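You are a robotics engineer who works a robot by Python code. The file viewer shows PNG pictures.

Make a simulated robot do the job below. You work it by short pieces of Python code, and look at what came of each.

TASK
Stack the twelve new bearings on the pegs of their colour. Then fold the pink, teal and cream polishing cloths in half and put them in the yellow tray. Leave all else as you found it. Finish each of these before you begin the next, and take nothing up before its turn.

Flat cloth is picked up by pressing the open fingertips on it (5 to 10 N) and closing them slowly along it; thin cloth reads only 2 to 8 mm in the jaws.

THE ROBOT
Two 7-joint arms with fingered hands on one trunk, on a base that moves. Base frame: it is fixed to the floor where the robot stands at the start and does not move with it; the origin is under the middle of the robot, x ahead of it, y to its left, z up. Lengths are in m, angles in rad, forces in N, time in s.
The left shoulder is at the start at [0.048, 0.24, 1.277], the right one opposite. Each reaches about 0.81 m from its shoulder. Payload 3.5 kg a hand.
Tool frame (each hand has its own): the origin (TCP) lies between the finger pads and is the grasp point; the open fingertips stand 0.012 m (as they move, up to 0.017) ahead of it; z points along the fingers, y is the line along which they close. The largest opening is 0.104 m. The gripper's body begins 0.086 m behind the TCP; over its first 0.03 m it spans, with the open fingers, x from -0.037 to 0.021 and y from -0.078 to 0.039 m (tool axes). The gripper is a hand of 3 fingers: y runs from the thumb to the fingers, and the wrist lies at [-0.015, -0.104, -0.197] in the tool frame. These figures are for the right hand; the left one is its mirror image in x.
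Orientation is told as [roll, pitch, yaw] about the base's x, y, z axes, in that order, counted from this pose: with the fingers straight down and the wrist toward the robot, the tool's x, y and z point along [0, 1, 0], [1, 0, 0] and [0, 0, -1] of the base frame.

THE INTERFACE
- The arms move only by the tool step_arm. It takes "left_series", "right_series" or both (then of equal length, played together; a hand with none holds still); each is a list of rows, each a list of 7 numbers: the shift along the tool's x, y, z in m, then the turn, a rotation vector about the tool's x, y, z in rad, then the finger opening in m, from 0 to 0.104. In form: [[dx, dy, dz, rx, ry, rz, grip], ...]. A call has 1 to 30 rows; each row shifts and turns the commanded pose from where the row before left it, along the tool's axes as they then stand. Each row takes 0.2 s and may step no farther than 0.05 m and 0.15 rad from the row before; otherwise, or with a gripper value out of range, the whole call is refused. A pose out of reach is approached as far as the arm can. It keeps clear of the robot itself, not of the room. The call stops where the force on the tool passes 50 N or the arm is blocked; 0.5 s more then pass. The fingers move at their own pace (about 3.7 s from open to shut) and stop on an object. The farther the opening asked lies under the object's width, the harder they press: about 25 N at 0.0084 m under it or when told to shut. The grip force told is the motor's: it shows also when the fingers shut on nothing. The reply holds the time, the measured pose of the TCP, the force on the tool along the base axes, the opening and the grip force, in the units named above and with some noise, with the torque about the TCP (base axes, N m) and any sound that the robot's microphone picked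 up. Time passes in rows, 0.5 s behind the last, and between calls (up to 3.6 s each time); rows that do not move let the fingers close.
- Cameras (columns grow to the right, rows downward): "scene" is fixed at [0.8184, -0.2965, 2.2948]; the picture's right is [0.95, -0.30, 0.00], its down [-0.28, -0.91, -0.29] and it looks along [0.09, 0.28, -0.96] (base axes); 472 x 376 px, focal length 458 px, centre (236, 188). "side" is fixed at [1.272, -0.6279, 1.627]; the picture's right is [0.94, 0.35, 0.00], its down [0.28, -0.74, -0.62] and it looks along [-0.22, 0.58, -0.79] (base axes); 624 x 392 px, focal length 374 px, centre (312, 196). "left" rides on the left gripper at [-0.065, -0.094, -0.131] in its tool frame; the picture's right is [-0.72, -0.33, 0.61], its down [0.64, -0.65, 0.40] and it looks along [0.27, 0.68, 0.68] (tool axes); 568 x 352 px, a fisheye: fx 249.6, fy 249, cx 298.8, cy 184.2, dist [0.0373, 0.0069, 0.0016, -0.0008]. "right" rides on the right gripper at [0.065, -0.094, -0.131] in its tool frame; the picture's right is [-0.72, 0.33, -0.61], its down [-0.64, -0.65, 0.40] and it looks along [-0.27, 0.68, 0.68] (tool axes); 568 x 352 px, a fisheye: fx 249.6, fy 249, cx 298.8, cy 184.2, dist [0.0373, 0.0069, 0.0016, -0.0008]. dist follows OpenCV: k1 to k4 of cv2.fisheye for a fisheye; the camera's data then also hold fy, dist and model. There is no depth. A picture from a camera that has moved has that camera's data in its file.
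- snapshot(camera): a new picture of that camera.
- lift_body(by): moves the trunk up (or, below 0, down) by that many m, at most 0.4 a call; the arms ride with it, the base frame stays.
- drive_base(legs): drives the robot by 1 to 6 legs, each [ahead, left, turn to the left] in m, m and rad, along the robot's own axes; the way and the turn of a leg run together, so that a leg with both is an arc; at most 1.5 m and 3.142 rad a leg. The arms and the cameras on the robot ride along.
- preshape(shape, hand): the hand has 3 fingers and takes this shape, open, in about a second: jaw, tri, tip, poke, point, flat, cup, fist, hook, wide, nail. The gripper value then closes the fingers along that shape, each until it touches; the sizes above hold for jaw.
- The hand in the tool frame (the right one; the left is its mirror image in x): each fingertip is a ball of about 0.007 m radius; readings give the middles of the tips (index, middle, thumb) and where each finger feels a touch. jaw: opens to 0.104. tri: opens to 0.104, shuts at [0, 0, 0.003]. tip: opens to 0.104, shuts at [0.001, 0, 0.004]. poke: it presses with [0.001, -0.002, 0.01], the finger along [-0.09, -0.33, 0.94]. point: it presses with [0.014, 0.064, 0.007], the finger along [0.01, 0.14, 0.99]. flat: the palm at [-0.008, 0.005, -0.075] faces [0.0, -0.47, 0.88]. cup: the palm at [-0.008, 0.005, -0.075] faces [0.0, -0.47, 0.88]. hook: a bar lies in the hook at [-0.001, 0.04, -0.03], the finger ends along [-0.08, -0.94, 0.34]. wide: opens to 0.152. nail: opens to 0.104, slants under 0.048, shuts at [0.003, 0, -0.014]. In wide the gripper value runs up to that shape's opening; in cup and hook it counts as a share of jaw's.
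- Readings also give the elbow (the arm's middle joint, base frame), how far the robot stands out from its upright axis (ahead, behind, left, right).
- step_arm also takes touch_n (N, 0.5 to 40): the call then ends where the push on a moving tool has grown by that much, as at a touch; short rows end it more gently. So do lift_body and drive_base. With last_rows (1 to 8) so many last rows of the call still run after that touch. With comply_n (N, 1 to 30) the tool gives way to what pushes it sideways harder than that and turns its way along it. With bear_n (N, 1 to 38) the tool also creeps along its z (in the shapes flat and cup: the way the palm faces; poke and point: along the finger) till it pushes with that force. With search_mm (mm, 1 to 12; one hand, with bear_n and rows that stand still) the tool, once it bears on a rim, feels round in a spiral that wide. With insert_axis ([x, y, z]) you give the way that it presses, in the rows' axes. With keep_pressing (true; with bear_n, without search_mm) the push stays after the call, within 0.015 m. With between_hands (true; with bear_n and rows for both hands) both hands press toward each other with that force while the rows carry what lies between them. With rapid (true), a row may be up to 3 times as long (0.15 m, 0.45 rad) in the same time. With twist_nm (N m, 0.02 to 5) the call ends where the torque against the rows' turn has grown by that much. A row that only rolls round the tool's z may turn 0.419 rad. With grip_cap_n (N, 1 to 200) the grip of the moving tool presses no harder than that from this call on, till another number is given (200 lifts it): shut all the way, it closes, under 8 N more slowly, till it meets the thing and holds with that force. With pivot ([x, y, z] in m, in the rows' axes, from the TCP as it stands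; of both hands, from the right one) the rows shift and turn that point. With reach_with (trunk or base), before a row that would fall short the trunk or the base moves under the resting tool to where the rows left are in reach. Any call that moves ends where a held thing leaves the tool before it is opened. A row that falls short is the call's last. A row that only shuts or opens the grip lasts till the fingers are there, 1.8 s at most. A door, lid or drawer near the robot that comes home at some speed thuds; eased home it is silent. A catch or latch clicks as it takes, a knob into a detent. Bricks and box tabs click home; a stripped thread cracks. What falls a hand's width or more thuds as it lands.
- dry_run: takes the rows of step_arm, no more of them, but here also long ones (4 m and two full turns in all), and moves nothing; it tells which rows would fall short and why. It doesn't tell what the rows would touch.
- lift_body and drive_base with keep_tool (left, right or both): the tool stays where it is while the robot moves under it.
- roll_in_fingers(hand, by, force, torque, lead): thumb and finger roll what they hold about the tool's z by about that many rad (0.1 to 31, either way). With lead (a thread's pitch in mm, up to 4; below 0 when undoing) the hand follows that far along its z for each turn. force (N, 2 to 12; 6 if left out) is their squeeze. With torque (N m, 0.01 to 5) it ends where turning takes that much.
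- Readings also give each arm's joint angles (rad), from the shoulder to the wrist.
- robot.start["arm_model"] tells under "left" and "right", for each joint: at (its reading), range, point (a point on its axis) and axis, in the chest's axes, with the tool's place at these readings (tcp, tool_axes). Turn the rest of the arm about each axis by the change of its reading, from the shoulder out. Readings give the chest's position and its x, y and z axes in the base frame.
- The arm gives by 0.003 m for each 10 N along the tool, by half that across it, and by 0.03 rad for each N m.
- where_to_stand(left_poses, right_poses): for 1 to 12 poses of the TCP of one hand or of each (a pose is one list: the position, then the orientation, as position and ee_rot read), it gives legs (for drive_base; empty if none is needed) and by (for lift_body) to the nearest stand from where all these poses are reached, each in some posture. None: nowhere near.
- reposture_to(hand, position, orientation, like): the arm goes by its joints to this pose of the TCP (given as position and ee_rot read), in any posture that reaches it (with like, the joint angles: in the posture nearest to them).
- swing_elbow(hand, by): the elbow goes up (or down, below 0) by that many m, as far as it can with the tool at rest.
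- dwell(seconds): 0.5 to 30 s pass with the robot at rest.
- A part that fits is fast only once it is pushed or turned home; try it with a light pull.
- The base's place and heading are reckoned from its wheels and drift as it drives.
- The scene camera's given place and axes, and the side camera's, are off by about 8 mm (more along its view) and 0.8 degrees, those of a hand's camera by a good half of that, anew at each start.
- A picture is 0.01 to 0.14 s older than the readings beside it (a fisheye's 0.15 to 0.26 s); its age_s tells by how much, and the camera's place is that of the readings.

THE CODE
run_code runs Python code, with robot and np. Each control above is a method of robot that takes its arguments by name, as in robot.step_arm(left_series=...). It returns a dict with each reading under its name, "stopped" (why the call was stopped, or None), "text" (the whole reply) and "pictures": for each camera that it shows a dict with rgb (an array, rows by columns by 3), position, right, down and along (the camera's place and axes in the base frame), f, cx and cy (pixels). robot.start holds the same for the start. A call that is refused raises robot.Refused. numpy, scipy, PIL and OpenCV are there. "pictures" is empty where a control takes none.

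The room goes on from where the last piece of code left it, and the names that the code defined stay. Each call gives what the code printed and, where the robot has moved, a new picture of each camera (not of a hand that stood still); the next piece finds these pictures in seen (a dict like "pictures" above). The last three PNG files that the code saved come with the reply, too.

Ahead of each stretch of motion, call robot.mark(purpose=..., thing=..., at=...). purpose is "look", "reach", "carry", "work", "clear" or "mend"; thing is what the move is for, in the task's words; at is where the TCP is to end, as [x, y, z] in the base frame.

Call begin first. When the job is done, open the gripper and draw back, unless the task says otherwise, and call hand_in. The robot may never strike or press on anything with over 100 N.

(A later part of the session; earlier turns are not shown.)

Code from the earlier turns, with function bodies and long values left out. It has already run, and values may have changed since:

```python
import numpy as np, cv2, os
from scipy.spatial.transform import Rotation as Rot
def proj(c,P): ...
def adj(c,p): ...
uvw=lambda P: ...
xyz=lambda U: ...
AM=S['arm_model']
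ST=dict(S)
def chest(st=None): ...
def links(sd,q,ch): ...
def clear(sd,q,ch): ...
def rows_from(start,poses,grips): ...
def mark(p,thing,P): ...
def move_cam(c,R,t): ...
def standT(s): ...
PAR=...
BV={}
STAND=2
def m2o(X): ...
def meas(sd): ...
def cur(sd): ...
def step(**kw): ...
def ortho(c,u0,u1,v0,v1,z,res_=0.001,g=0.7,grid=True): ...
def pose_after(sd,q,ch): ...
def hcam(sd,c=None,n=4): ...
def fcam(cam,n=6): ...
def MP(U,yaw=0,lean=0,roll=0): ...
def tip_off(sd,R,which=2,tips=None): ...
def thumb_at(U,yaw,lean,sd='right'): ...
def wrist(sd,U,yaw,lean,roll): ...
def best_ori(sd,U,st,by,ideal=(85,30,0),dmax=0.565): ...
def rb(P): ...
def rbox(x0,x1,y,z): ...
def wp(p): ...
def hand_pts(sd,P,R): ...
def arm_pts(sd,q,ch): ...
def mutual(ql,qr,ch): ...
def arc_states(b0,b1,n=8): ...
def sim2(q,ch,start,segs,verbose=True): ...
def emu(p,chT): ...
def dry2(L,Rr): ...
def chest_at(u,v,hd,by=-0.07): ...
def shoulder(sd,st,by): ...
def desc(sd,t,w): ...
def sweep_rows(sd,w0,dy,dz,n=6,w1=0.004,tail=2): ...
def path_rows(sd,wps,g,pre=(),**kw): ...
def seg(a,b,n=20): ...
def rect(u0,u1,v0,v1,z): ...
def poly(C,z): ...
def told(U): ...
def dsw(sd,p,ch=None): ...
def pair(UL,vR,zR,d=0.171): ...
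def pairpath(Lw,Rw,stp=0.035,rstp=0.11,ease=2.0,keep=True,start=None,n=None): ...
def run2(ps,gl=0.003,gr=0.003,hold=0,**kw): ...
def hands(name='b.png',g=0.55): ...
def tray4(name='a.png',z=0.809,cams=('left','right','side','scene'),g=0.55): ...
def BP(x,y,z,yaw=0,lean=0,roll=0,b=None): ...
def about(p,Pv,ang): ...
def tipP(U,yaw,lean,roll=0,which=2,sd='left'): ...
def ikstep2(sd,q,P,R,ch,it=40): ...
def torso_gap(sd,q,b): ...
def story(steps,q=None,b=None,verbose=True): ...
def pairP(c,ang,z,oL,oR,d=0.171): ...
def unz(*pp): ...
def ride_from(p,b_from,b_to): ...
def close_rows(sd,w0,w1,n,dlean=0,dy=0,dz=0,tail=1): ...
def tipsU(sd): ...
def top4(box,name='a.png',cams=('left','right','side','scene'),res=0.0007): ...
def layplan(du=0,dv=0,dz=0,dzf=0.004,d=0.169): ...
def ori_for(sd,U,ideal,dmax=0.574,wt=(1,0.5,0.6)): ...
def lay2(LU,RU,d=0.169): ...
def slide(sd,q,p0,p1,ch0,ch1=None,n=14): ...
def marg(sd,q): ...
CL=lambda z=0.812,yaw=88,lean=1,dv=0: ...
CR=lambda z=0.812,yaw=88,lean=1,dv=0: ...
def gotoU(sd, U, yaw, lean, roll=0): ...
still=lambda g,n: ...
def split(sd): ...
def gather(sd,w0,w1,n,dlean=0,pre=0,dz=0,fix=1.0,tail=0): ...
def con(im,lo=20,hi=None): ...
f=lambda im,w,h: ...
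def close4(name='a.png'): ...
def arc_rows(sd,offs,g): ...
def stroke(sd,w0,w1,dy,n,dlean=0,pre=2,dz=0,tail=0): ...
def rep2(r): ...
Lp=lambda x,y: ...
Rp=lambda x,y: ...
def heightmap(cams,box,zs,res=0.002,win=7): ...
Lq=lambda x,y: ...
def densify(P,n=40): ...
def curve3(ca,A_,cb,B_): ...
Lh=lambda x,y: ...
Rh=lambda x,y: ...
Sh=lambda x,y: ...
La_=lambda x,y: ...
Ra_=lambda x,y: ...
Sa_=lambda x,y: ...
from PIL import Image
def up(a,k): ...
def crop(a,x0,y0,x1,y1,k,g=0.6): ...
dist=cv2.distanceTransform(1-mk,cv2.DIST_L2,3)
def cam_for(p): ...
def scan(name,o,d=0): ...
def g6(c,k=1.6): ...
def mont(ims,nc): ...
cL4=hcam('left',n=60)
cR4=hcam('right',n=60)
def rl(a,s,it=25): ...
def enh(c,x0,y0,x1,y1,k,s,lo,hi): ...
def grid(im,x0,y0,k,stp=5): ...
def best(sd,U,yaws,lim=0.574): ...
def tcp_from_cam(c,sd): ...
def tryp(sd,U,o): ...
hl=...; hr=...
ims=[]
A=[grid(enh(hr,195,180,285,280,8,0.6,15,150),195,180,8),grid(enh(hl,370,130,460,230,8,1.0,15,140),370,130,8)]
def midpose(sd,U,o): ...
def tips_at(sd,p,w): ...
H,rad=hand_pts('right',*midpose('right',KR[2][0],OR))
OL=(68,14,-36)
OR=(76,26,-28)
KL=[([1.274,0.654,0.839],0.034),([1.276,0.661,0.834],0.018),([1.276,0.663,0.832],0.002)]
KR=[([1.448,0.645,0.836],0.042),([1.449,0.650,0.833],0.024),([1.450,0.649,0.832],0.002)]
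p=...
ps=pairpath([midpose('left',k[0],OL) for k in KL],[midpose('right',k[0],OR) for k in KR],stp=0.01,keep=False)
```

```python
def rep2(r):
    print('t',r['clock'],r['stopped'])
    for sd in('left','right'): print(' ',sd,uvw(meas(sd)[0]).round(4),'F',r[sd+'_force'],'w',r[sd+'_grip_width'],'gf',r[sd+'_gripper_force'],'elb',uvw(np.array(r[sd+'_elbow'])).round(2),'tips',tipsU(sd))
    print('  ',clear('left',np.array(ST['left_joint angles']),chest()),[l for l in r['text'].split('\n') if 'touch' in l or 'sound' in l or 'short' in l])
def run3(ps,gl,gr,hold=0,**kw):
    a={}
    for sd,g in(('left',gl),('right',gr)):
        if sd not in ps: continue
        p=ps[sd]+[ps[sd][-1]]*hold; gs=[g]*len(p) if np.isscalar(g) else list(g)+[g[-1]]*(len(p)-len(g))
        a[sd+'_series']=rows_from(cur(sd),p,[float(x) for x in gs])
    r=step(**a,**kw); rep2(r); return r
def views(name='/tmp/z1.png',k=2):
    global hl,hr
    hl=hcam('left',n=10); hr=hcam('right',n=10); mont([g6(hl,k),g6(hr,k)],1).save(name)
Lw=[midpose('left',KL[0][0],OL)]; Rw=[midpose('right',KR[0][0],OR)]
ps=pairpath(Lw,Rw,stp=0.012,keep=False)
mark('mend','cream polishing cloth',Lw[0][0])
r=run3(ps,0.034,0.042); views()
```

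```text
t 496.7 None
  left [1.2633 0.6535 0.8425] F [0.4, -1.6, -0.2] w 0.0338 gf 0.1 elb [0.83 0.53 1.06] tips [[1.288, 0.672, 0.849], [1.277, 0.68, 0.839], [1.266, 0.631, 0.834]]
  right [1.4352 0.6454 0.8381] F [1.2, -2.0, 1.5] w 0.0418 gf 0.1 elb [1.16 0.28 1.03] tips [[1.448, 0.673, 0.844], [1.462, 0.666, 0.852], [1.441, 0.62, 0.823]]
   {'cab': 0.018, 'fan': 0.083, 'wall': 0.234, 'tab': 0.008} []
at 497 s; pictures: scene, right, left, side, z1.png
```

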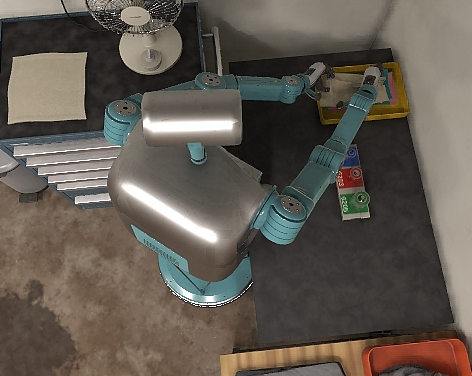

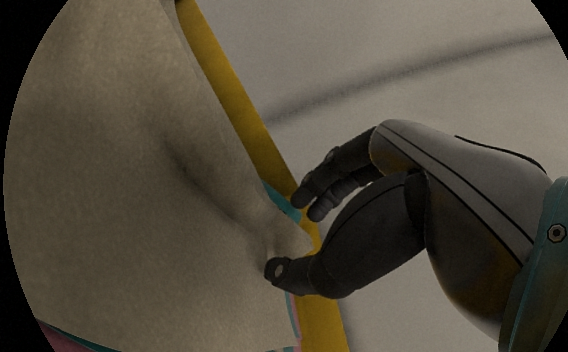

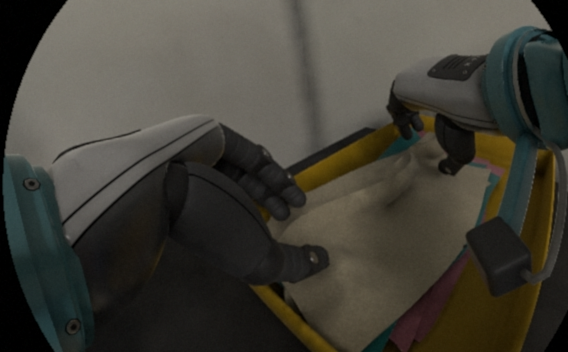

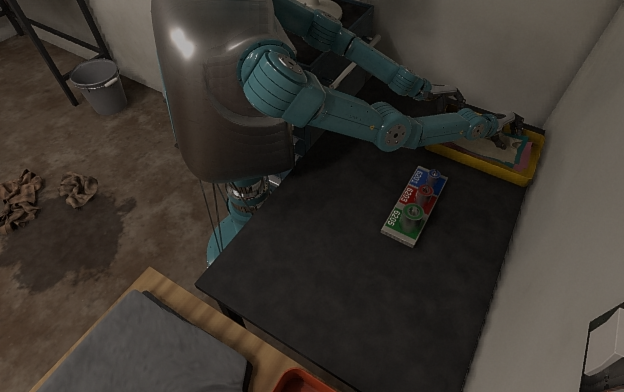

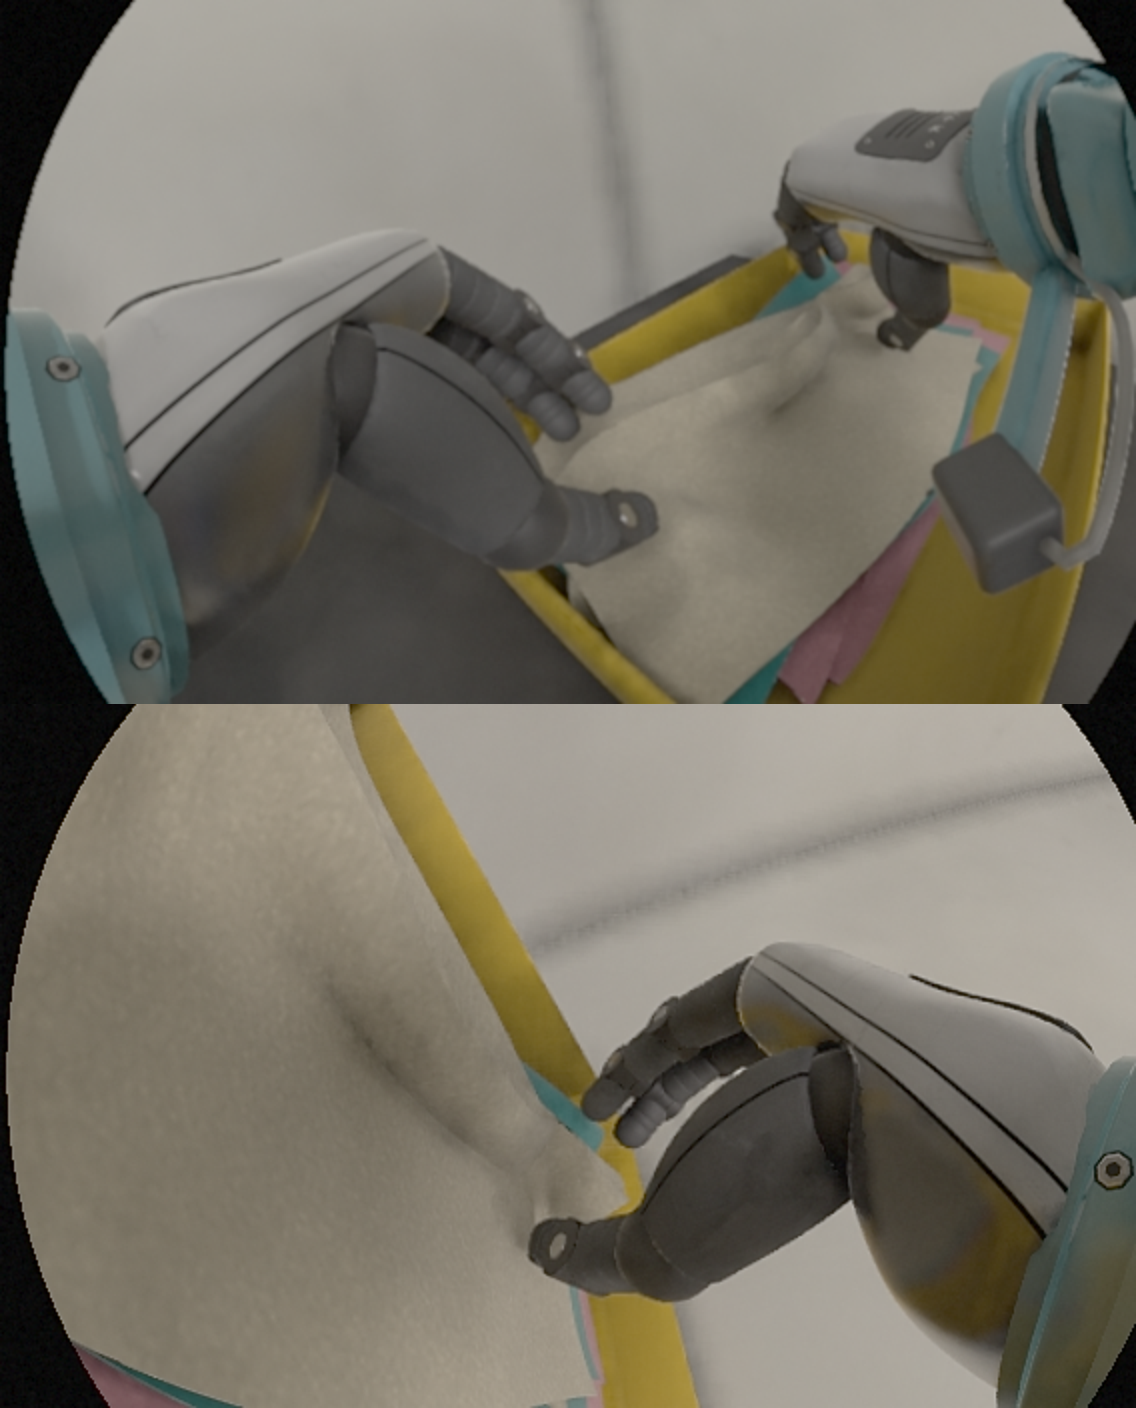

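```python
import linecache,re
ks=sorted([k for k in linecache.cache if re.match(r'code\d+$',k)],key=lambda k:int(k[4:]))
print(ks[-30:])
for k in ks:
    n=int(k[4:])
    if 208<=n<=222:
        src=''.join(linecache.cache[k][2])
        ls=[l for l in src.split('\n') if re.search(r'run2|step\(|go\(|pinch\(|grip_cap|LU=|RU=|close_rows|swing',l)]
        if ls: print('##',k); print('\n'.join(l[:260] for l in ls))
```

```text
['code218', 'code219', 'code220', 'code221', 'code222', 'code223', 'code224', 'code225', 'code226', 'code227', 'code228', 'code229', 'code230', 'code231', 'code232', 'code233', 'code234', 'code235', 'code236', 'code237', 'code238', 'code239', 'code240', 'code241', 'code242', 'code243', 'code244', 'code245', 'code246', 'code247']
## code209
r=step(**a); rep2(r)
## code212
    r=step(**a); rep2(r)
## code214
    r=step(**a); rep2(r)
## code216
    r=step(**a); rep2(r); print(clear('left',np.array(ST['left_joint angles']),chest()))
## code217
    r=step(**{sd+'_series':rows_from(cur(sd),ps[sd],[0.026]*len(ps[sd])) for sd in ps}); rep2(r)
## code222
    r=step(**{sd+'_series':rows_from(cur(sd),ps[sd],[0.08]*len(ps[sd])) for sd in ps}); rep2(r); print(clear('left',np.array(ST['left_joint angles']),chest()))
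at 497 s; pictures: none, as the robot has not moved
```

```python
ps={};gs={}
for sd,K,o in(('left',KL,OL),('right',KR,OR)):
    W_=np.array([k[1] for k in K]); U_=np.array([k[0] for k in K])
    n=8; ws=np.linspace(W_[0],0.003,n+1)[1:]
    Us=np.array([np.interp(-ws,-W_,U_[:,j]) for j in range(3)]).T
    ps[sd]=[midpose(sd,U,o) for U in Us]; ps[sd]+=[ps[sd][-1]]*3; gs[sd]=list(ws)+[0.0]*3
print(dry2(ps['left'],ps['right']))
mark('mend','cream polishing cloth',ps['left'][-1][0])
r=run3(ps,gs['left'],gs['right'],grip_cap_n=8); views()
```

```text
['every row is in reach']
t 500.1 None
  left [1.2654 0.6623 0.8355] F [0.2, -1.0, -0.7] w 0.008 gf 8.3 elb [0.85 0.52 1.07] tips [[1.283, 0.665, 0.839], [1.271, 0.674, 0.83], [1.273, 0.659, 0.834]]
  right [1.4374 0.6493 0.8352] F [1.2, -1.6, 1.3] w 0.008 gf 8.2 elb [1.16 0.29 1.06] tips [[1.445, 0.658, 0.834], [1.46, 0.652, 0.841], [1.446, 0.645, 0.833]]
   {'cab': 0.021, 'fan': 0.103, 'wall': 0.226, 'tab': 0.001} []
at 500 s; pictures: scene, right, left, side, z1.png
```

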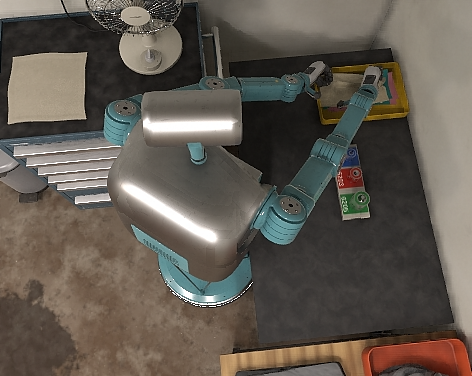

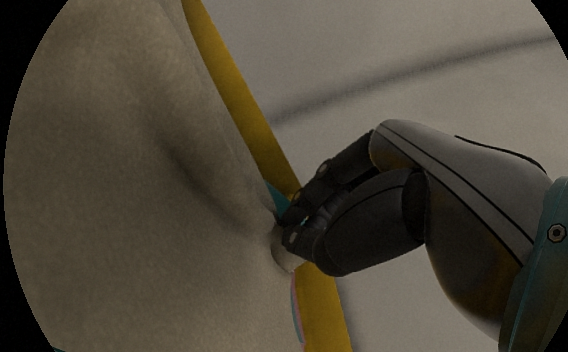

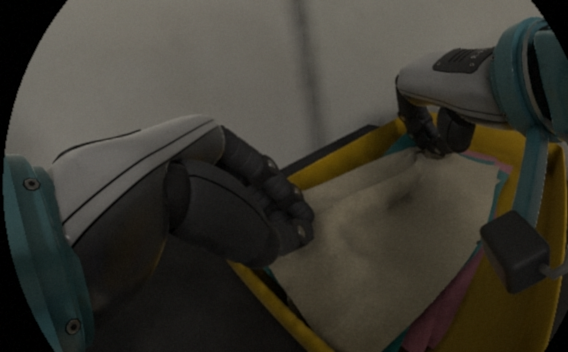

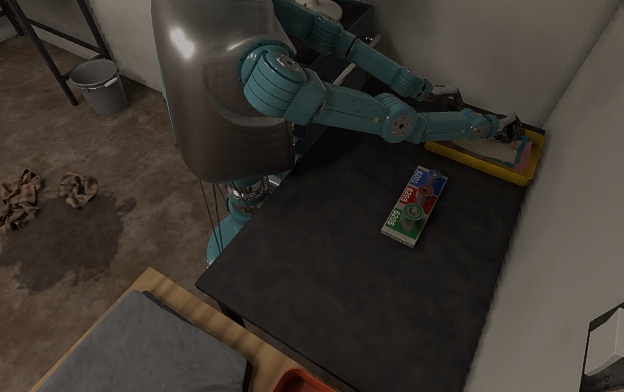

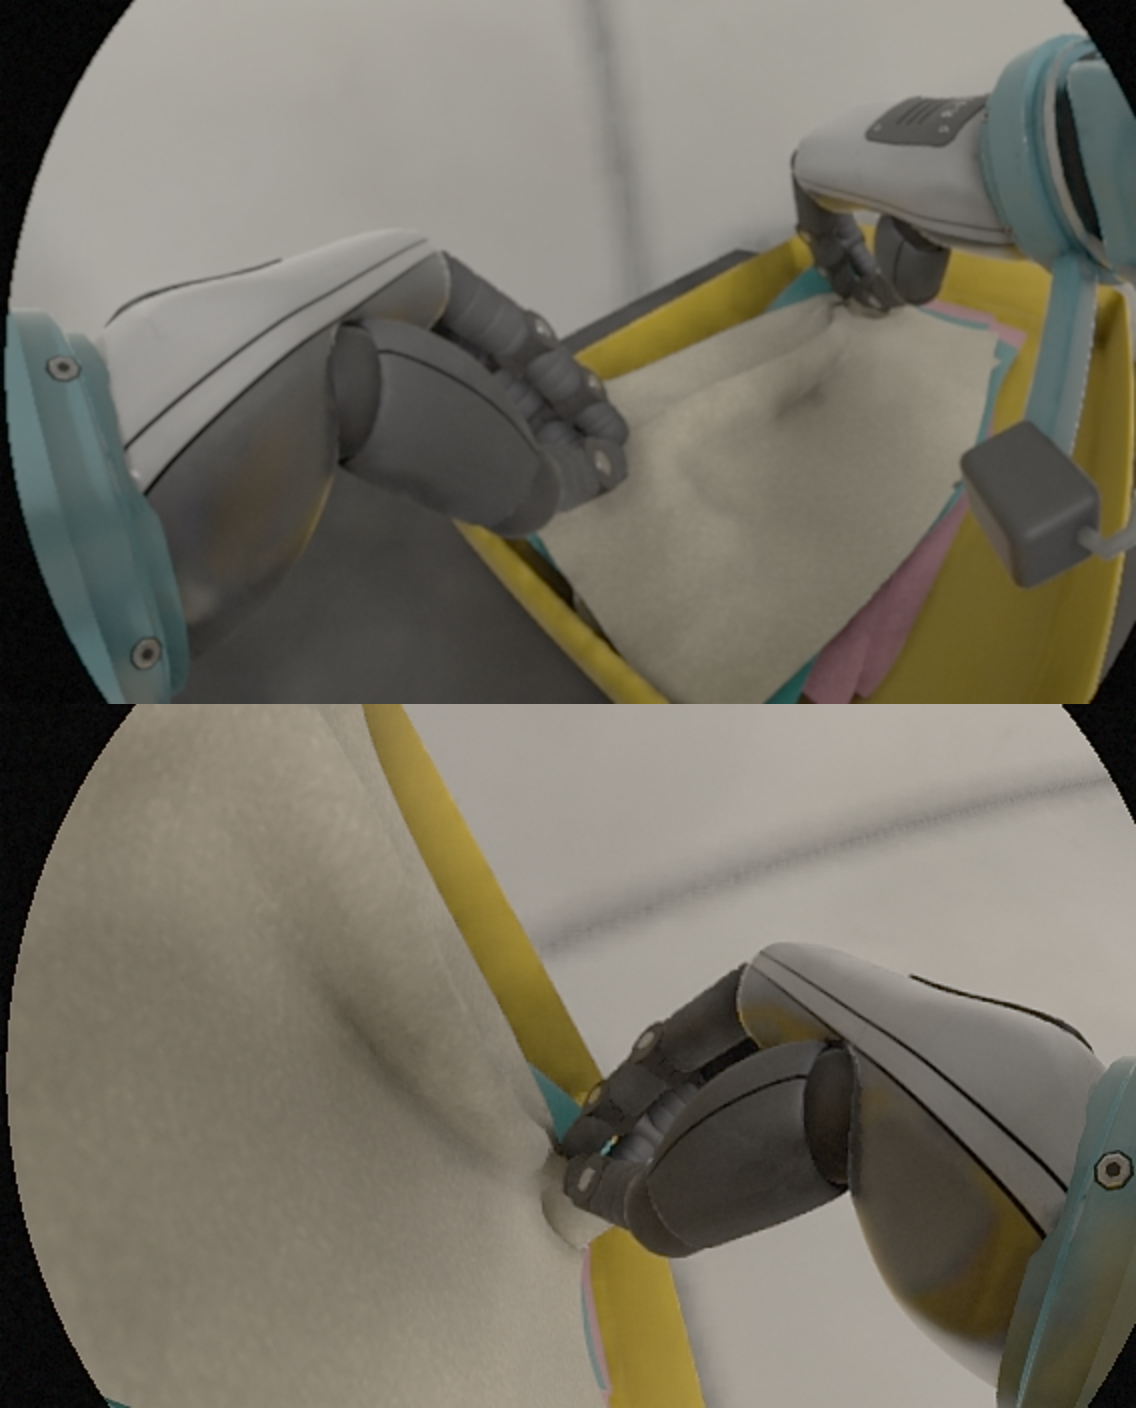

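```python
print(ST['left_fingertips'],ST['right_fingertips'])
hl=hcam('left',n=30); hr=hcam('right',n=30)
A=[enh(hl,240,170,360,290,7,1.0,5,120),enh(hr,235,170,355,290,7,0.6,5,120),enh(hl,385,100,505,220,7,1.0,5,120),crop(np.asarray(fcam('side',20)['f32']),425,75,545,195,7)]
mont(A,2).save('/tmp/z1.png')
```

```text
[[-0.006, 0.0066, 0.0024], [0.0114, 0.0077, 0.0017], [0.0012, -0.0038, 0.0002]] [[0.0057, 0.0074, 0.0022], [-0.0116, 0.0076, 0.0035], [-0.0002, -0.0043, 0.0003]]
at 500 s; pictures: z1.png
```

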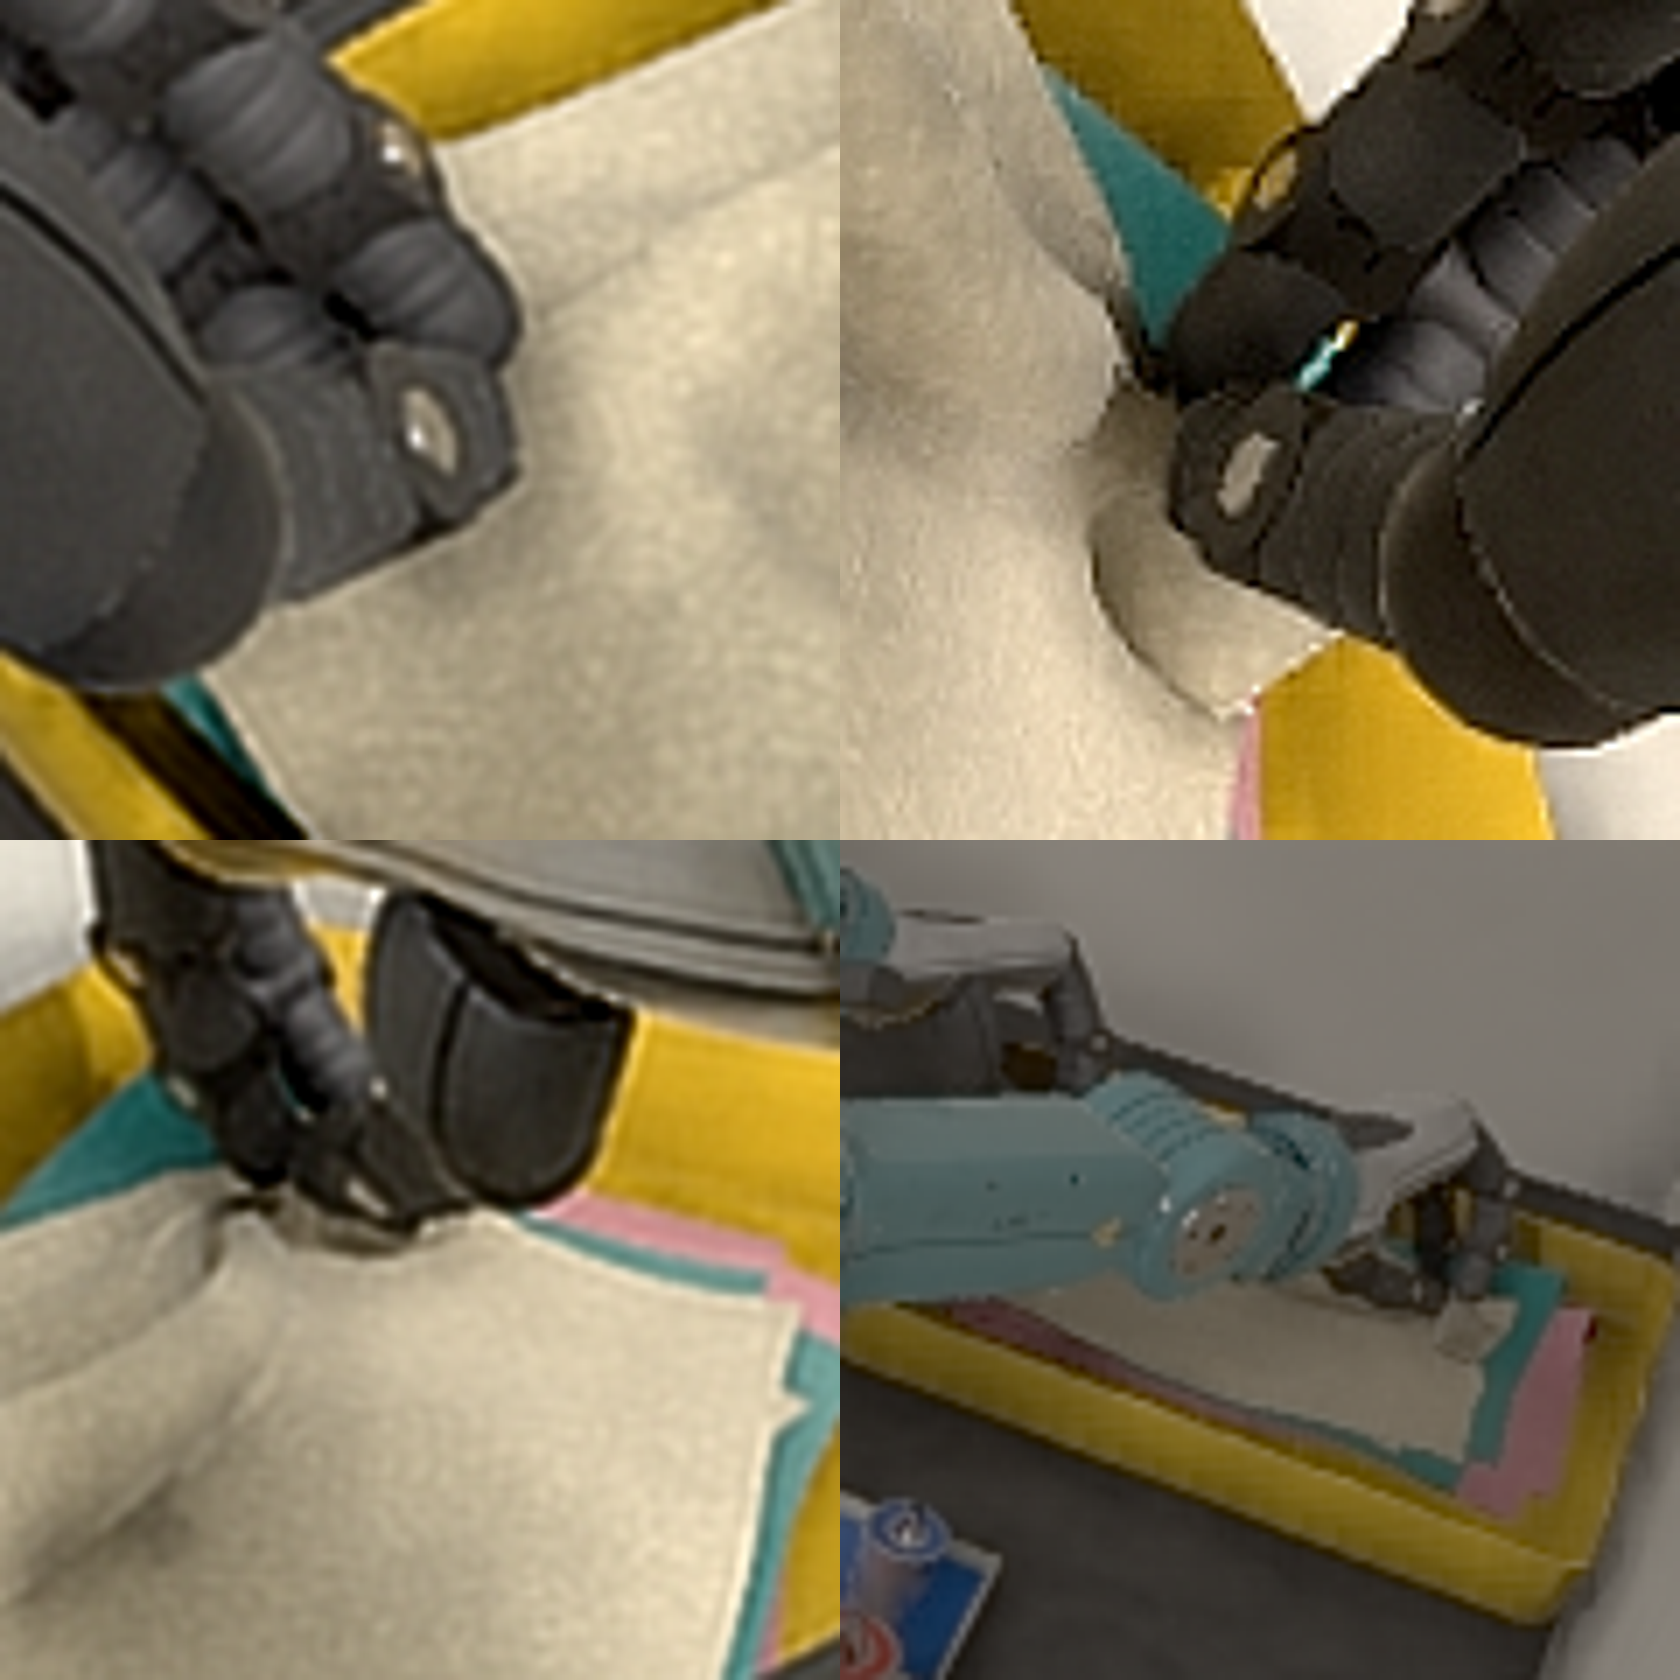

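```python
Lw=[midpose('left',[1.277,0.657,0.857],OL)]; Rw=[midpose('right',[1.451,0.643,0.857],OR)]
ps=pairpath(Lw,Rw,stp=0.008,keep=False)
mark('mend','cream polishing cloth',Lw[0][0])
r=run3(ps,0.0,0.0); views(); print(ST['left_fingertips'],ST['right_fingertips'])
```

```text
t 501.2 stopped in row 5 (right hand): the held thing left the tool; the commanded pose is now the measured one
  left [1.2652 0.6586 0.8546] F [1.2, -1.0, -1.2] w 0.0038 gf 0.0 elb [0.83 0.54 1.07] tips [[1.284, 0.662, 0.857], [1.272, 0.67, 0.847], [1.274, 0.653, 0.852]]
  right [1.4385 0.6433 0.8524] F [1.2, -1.4, 1.2] w 0.0 gf 0.4 elb [1.16 0.27 1.03] tips [[1.447, 0.653, 0.85], [1.461, 0.646, 0.857], [1.448, 0.637, 0.847]]
   {'cab': 0.022, 'fan': 0.08, 'wall': 0.229, 'tab': 0.02} []
[[-0.0061, 0.0072, 0.0037], [0.0113, 0.008, 0.0036], [-0.0002, -0.0063, 0.0018]] [[0.0059, 0.0077, 0.004], [-0.011, 0.0079, 0.0038], [0.0001, -0.0081, 0.0028]]
at 501 s; pictures: scene, right, left, side, z1.png
```

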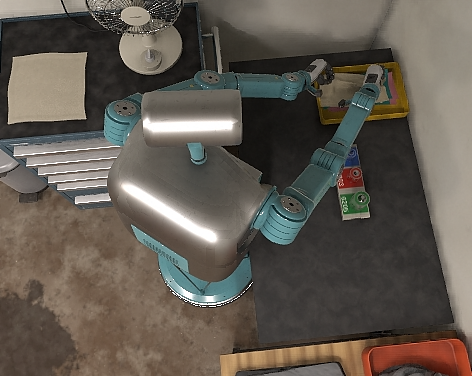

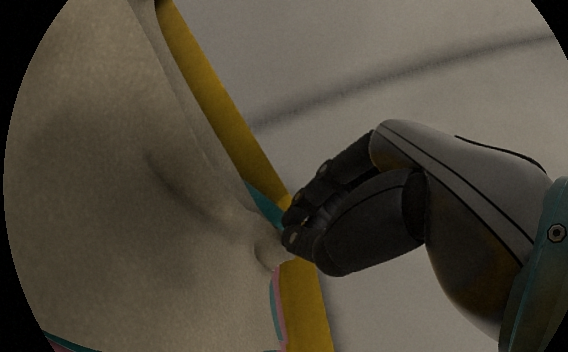

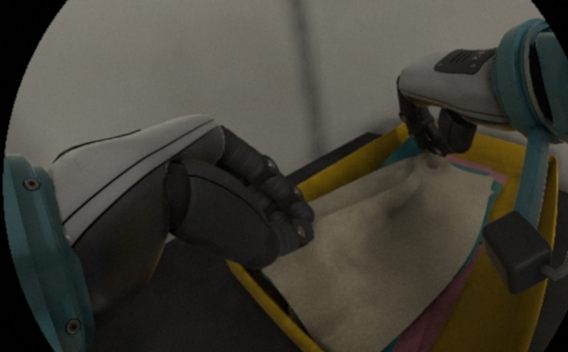

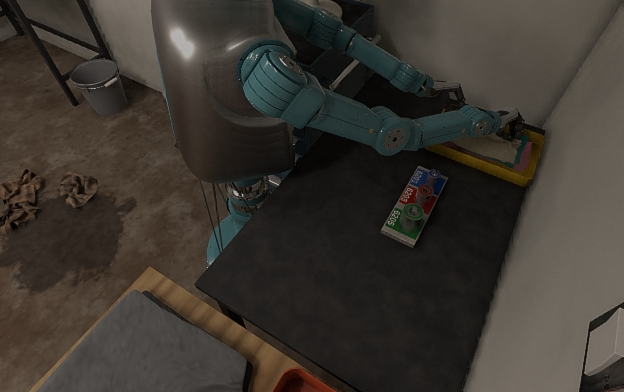

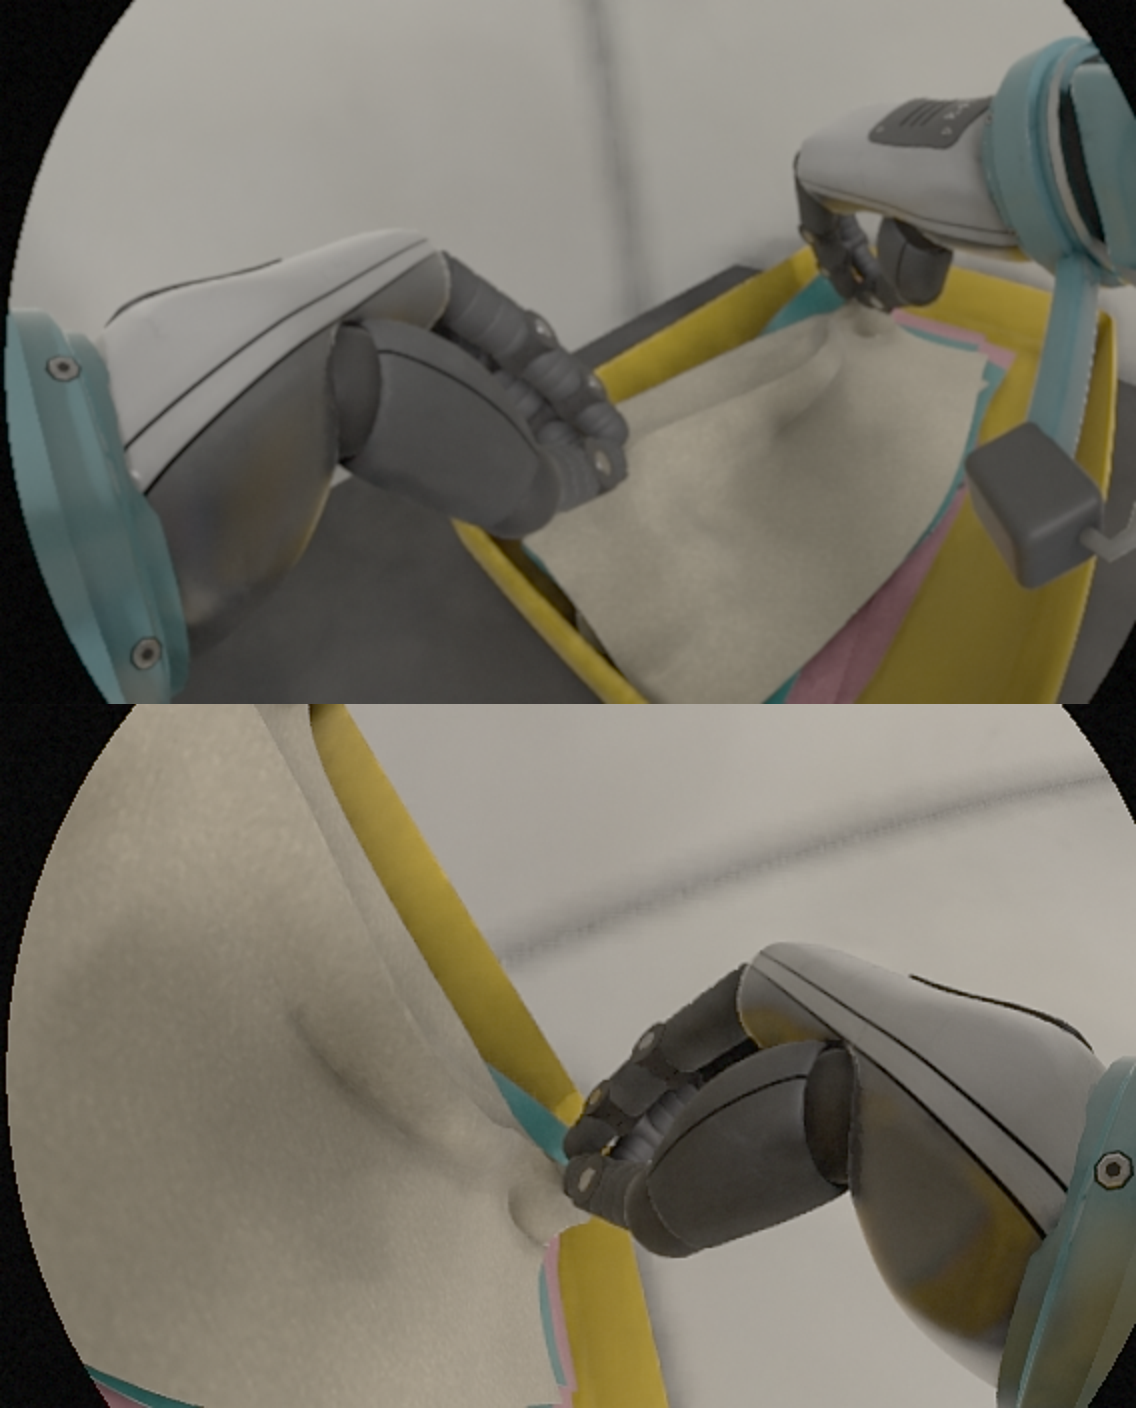

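```python
def vc(n):
    b=BV[n]; return move_cam(adj(b['c'],PAR['cam_'+('left' if n[0]=='L' else 'right')]),*standT(PAR['s_%d'%b['stand']]))
hl=hcam('left',n=30); hr=hcam('right',n=30); cS3=fcam('scene',20)
ims=[Image.fromarray(ortho(vc('L47'),1.21,1.36,0.51,0.73,0.81,res_=0.00025,g=0.55)),Image.fromarray(ortho(hl,1.21,1.36,0.51,0.73,0.815,res_=0.00025,g=0.55)),Image.fromarray(ortho(cL4,1.21,1.36,0.51,0.73,0.81,res_=0.00025,g=0.55)),Image.fromarray(ortho(cR4,1.21,1.36,0.51,0.73,0.81,res_=0.00025,g=0.55))]
mont(ims,2).save('/tmp/z1.png')
enh(hl,220,230,400,344,8,1.0,5,120).save('/tmp/z2.png')
```

```text
at 501 s; pictures: z1.png, z2.png
```

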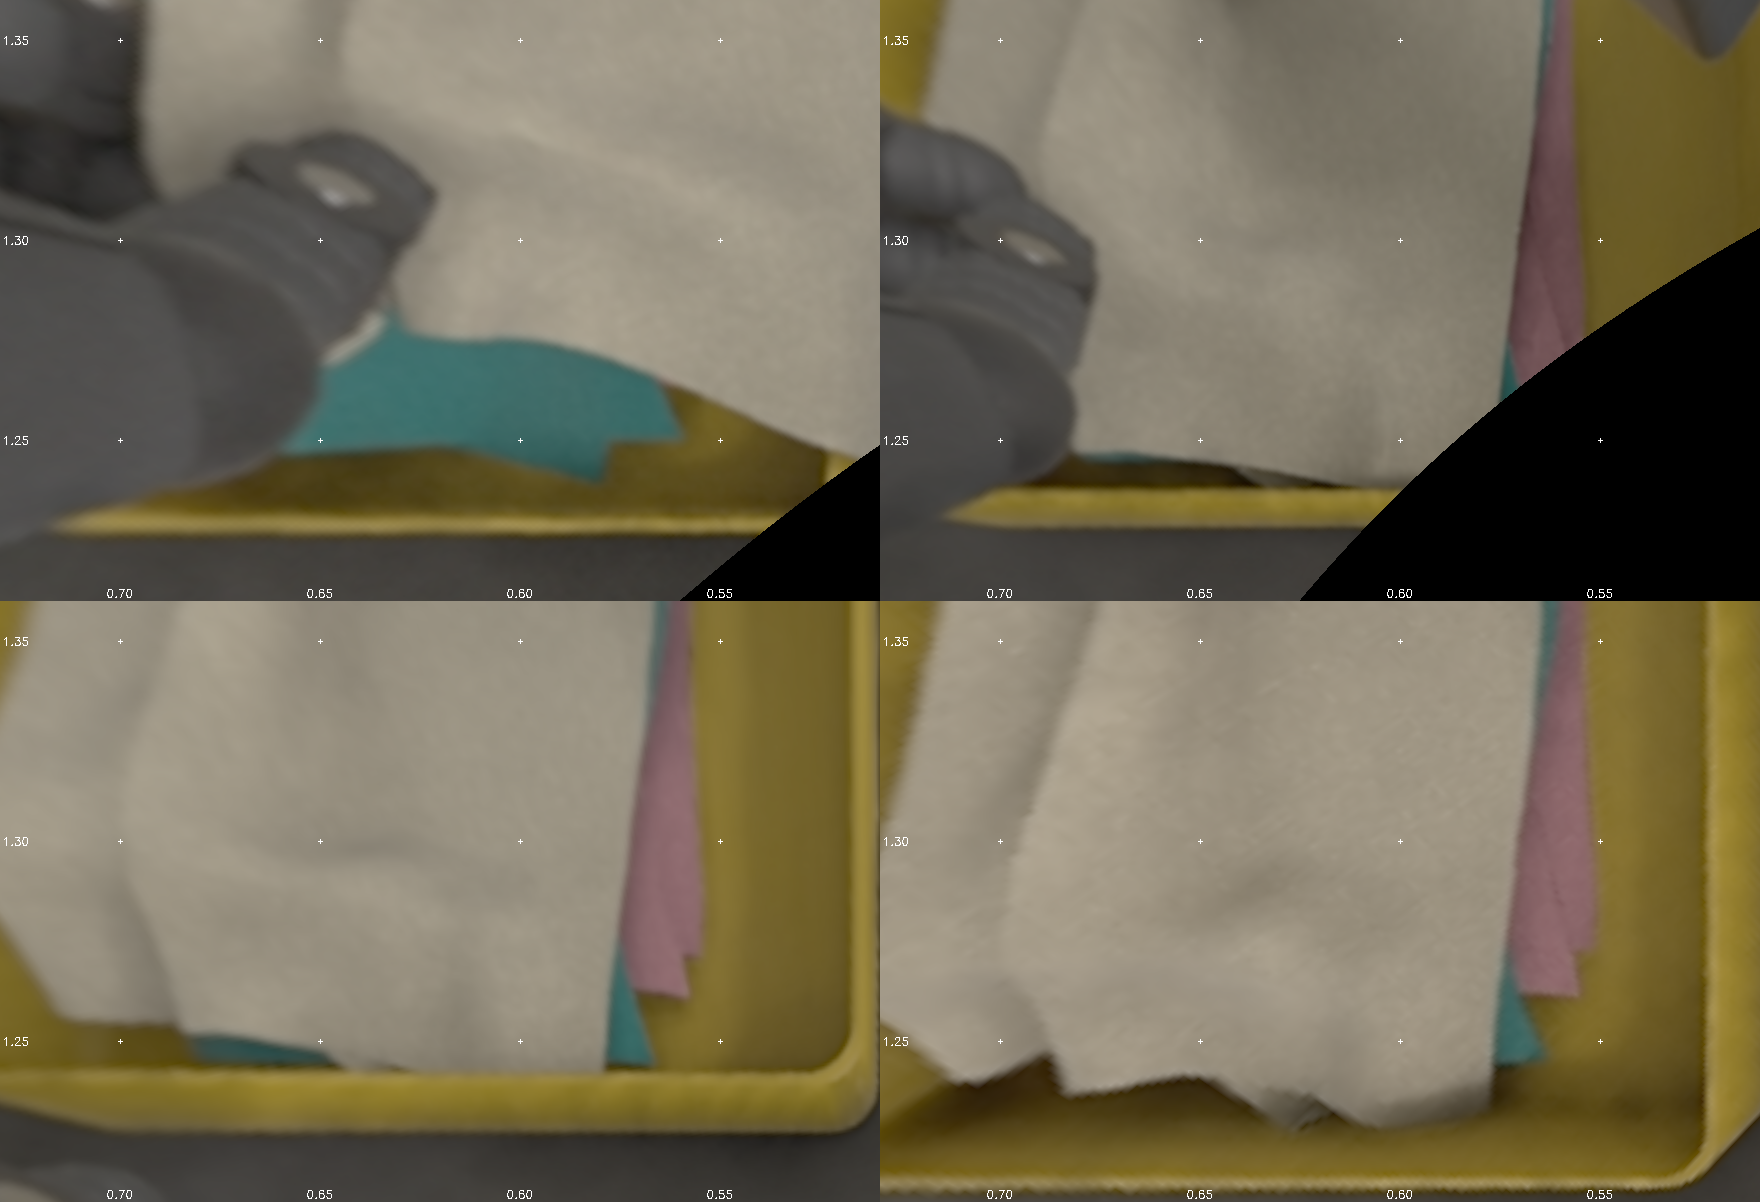

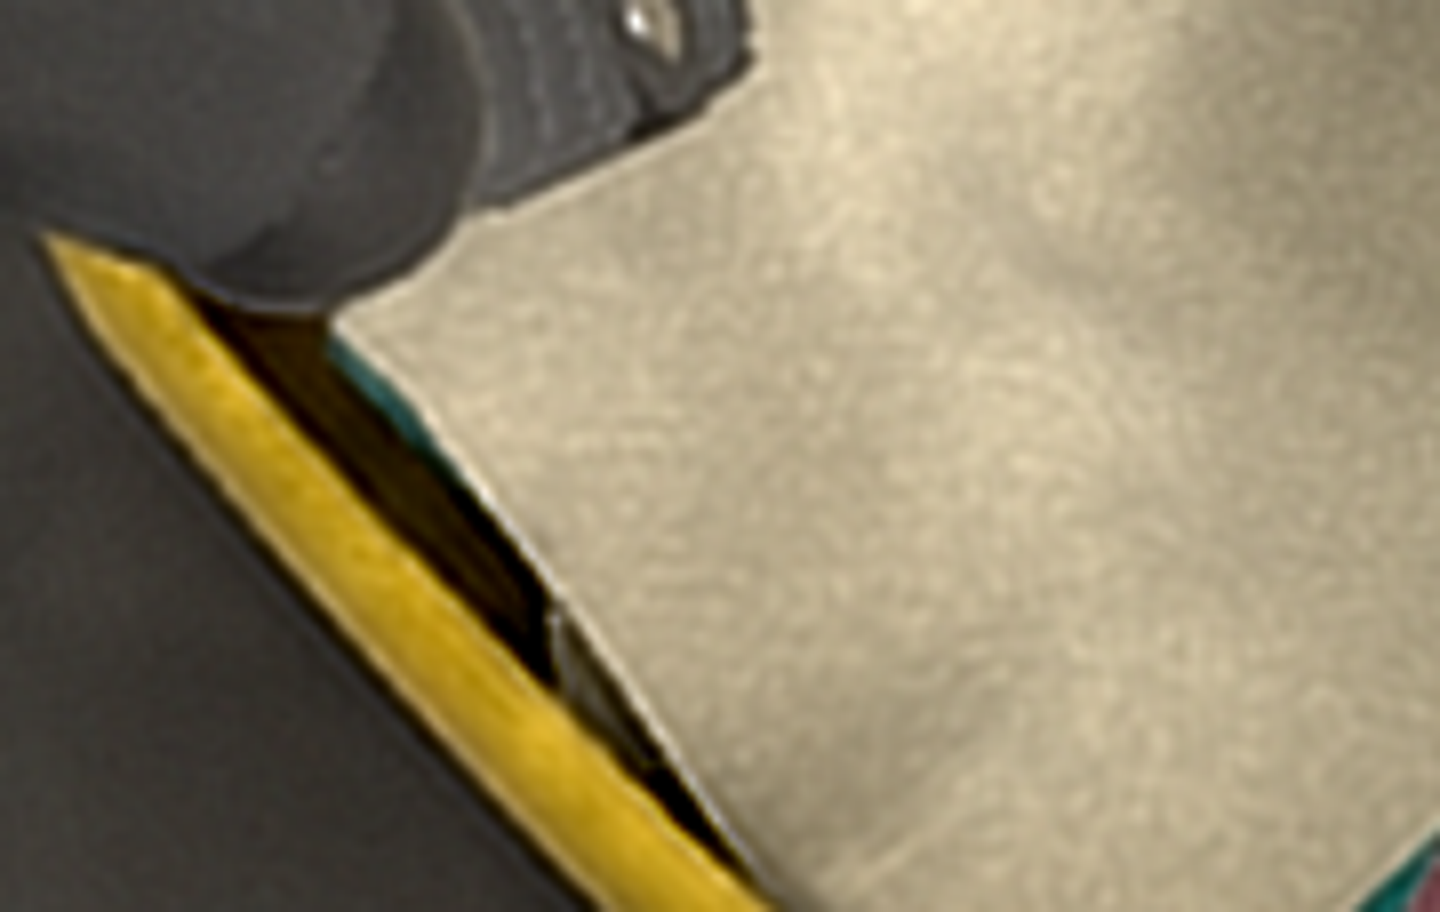

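```python
TI=np.array([0.014,0.063,0.0])
def ipose(U,o,T=None):
    R=MP([0,0,0],*o)[1]; return m2o(xyz(U))-R@(TI if T is None else T),R
Rm,tm=standT(PAR['s_%d'%STAND]); W2=lambda X:uvw(X@Rm.T+tm)
for o in((90,-18,15),(90,-18,22),(80,-18,20),(100,-18,20),(90,-10,20)):
    p=ipose([1.243,0.64,0.812],o); H,rad=hand_pts('right',*p)
    print(o,'dsw %.3f'%dsw('right',p),'tcp',W2(p[0]).round(3),'cam',W2(H[0]).round(3),'wrist',W2(H[2]).round(3),'fdir',(W2(p[0]+p[1]@[0.01,0.14,0.99])-W2(p[0])).round(2))
ORI=(90,-16,20)
Rsite=[ipose([1.243,0.65,0.815],ORI),ipose([1.243,0.59,0.812],ORI)]
qR=np.array(ST['right_joint angles']); ch=chest(); qs=[]
a=pose_after('right',qR,ch)
for p in [MP([1.40,0.60,0.93],82,12,-10),ipose([1.27,0.65,0.90],ORI)]+Rsite:
    qR,e=slide('right',qR,a,p,ch); a=p; qs.append(qR); print(np.round(qR,2),round(e,4),uvw(links('right',qR,ch)[1]).round(2))
print(AM['right']['range'])
hl=hcam('left',n=2); P0,R0=meas('left'); Pw=Rm@P0+tm; Rw_=Rm@R0; cL=hl
E=xyz(np.array([[1.24,v,0.812] for v in np.linspace(0.565,0.66,5)]))
RP=[arm_pts('right',q,ch) for q in qs[1:]]
cands=[]; qL=np.array(ST['left_joint angles']); a=pose_after('left',qL,ch)
for u in(1.20,1.24,1.28,1.32):
  for v in(0.72,0.76,0.80):
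    for z in(0.92,0.96,1.0,1.05):
      for yaw in(0,15,30,45,60):
        for lean in(0,15,30):
          for roll in(-25,-10,5,20):
            p=MP([u,v,z],yaw,lean,roll)
            if dsw('left',p)>0.572: continue
            c=cam_for(p); uv=proj(c,E)
            if (uv<0).any() or (uv[:,0]>567).any() or (uv[:,1]>351).any(): continue
            m=dist[uv[:,1].astype(int),uv[:,0].astype(int)].min()
            if m<4: continue
            cu=uvw(c['position']); ang=np.degrees(np.arctan2(1.24-cu[0],cu[2]-0.812))
            if ang>14: continue
            H,rad=hand_pts('left',*p); g=min((np.linalg.norm(H[:,None]-B[None],axis=2)-rad[:,None]-rb_[None]).min() for B,rb_ in RP)
            if g<0.035: continue
            d=np.linalg.norm(cu-[1.24,0.62,0.812])
            cands.append((d+0.003*max(ang,0)+0.3*np.linalg.norm(p[0]-P0)+0.05*Rot.from_matrix(p[1].T@R0).magnitude(),u,v,z,yaw,lean,roll,round(ang),round(d,3),round(g,3)))
cands.sort(); print(len(cands)); k=0
for c in cands[:80]:
    q,e=slide('left',qL,a,MP(list(c[1:4]),*c[4:7]),ch); cc_=clear('left',q,ch); mu=min(mutual(q,qq,ch) for qq in qs[1:])
    if e<0.001 and cc_['cab']>0.03 and cc_['fan']>0.04 and mu>0.03:
        print(np.round(c,3),cc_,round(mu,3)); k+=1
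        if k>8: break
```

```text
(90, -18, 15) dsw 0.574 tcp [1.256 0.579 0.828] cam [1.227 0.534 0.993] wrist [1.322 0.538 1.037] fdir [-0.27 -0.16 -0.95]
(90, -18, 22) dsw 0.587 tcp [1.256 0.578 0.826] cam [1.245 0.534 0.994] wrist [1.344 0.534 1.027] fdir [-0.38 -0.15 -0.91]
(80, -18, 20) dsw 0.561 tcp [1.245 0.577 0.827] cam [1.221 0.536 0.994] wrist [1.318 0.52  1.03 ] fdir [-0.37 -0.09 -0.92]
(100, -18, 20) dsw 0.607 tcp [1.267 0.582 0.827] cam [1.258 0.535 0.994] wrist [1.354 0.553 1.03 ] fdir [-0.32 -0.21 -0.92]
(90, -10, 20) dsw 0.567 tcp [1.256 0.577 0.818] cam [1.24  0.51  0.978] wrist [1.337 0.506 1.014] fdir [-0.35 -0.02 -0.94]
[ 1.    0.28 -0.28  1.08  0.62 -1.05 -0.48] 0.0 [1.2  0.24 1.04]
[ 1.44  0.06 -0.3   0.24  0.77 -1.41 -0.54] 0.0002 [1.18 0.32 1.15]
[ 1.3   0.02 -0.29  0.2   0.76 -1.24 -0.59] 0.0024 [1.16 0.32 1.11]
[-1.15  2.57  1.24  0.03  2.75 -2.01 -3.  ] 0.8168 [1.26 0.21 1.27]
[[-1.15192, 2.96706], [-0.40143, 2.56563], [-2.56563, 2.56563], [0.03491, 2.51327], [-2.86234, 2.86234], [-2.00713, 2.00713], [-3.00197, 3.00197]]
18
[  0.343   1.2     0.72    0.92   60.      0.    -10.     12.      0.246   0.069] {'cab': 0.098, 'fan': 0.05, 'wall': 0.169, 'tab': 0.157} 0.069
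[ 0.389  1.2    0.72   0.96  45.     0.     5.    11.     0.271  0.057] {'cab': 0.131, 'fan': 0.073, 'wall': 0.178, 'tab': 0.203} 0.057
[ 0.433  1.2    0.72   1.    45.     0.     5.    10.     0.311  0.067] {'cab': 0.151, 'fan': 0.067, 'wall': 0.178, 'tab': 0.237} 0.067
[ 0.443  1.2    0.72   1.    30.     0.    20.    14.     0.293  0.063] {'cab': 0.155, 'fan': 0.074, 'wall': 0.191, 'tab': 0.236} 0.063
[ 0.491  1.2    0.72   1.05  45.     0.     5.     9.     0.36   0.095] {'cab': 0.172, 'fan': 0.07, 'wall': 0.178, 'tab': 0.262} 0.095
[ 0.498  1.2    0.72   1.05  30.     0.    20.    12.     0.341  0.083] {'cab': 0.174, 'fan': 0.076, 'wall': 0.191, 'tab': 0.264} 0.083
[ 0.517  1.2    0.72   1.05  30.     0.     5.    13.     0.365  0.118] {'cab': 0.173, 'fan': 0.046, 'wall': 0.189, 'tab': 0.268} 0.118
at 501 s; pictures: none, as the robot has not moved
```

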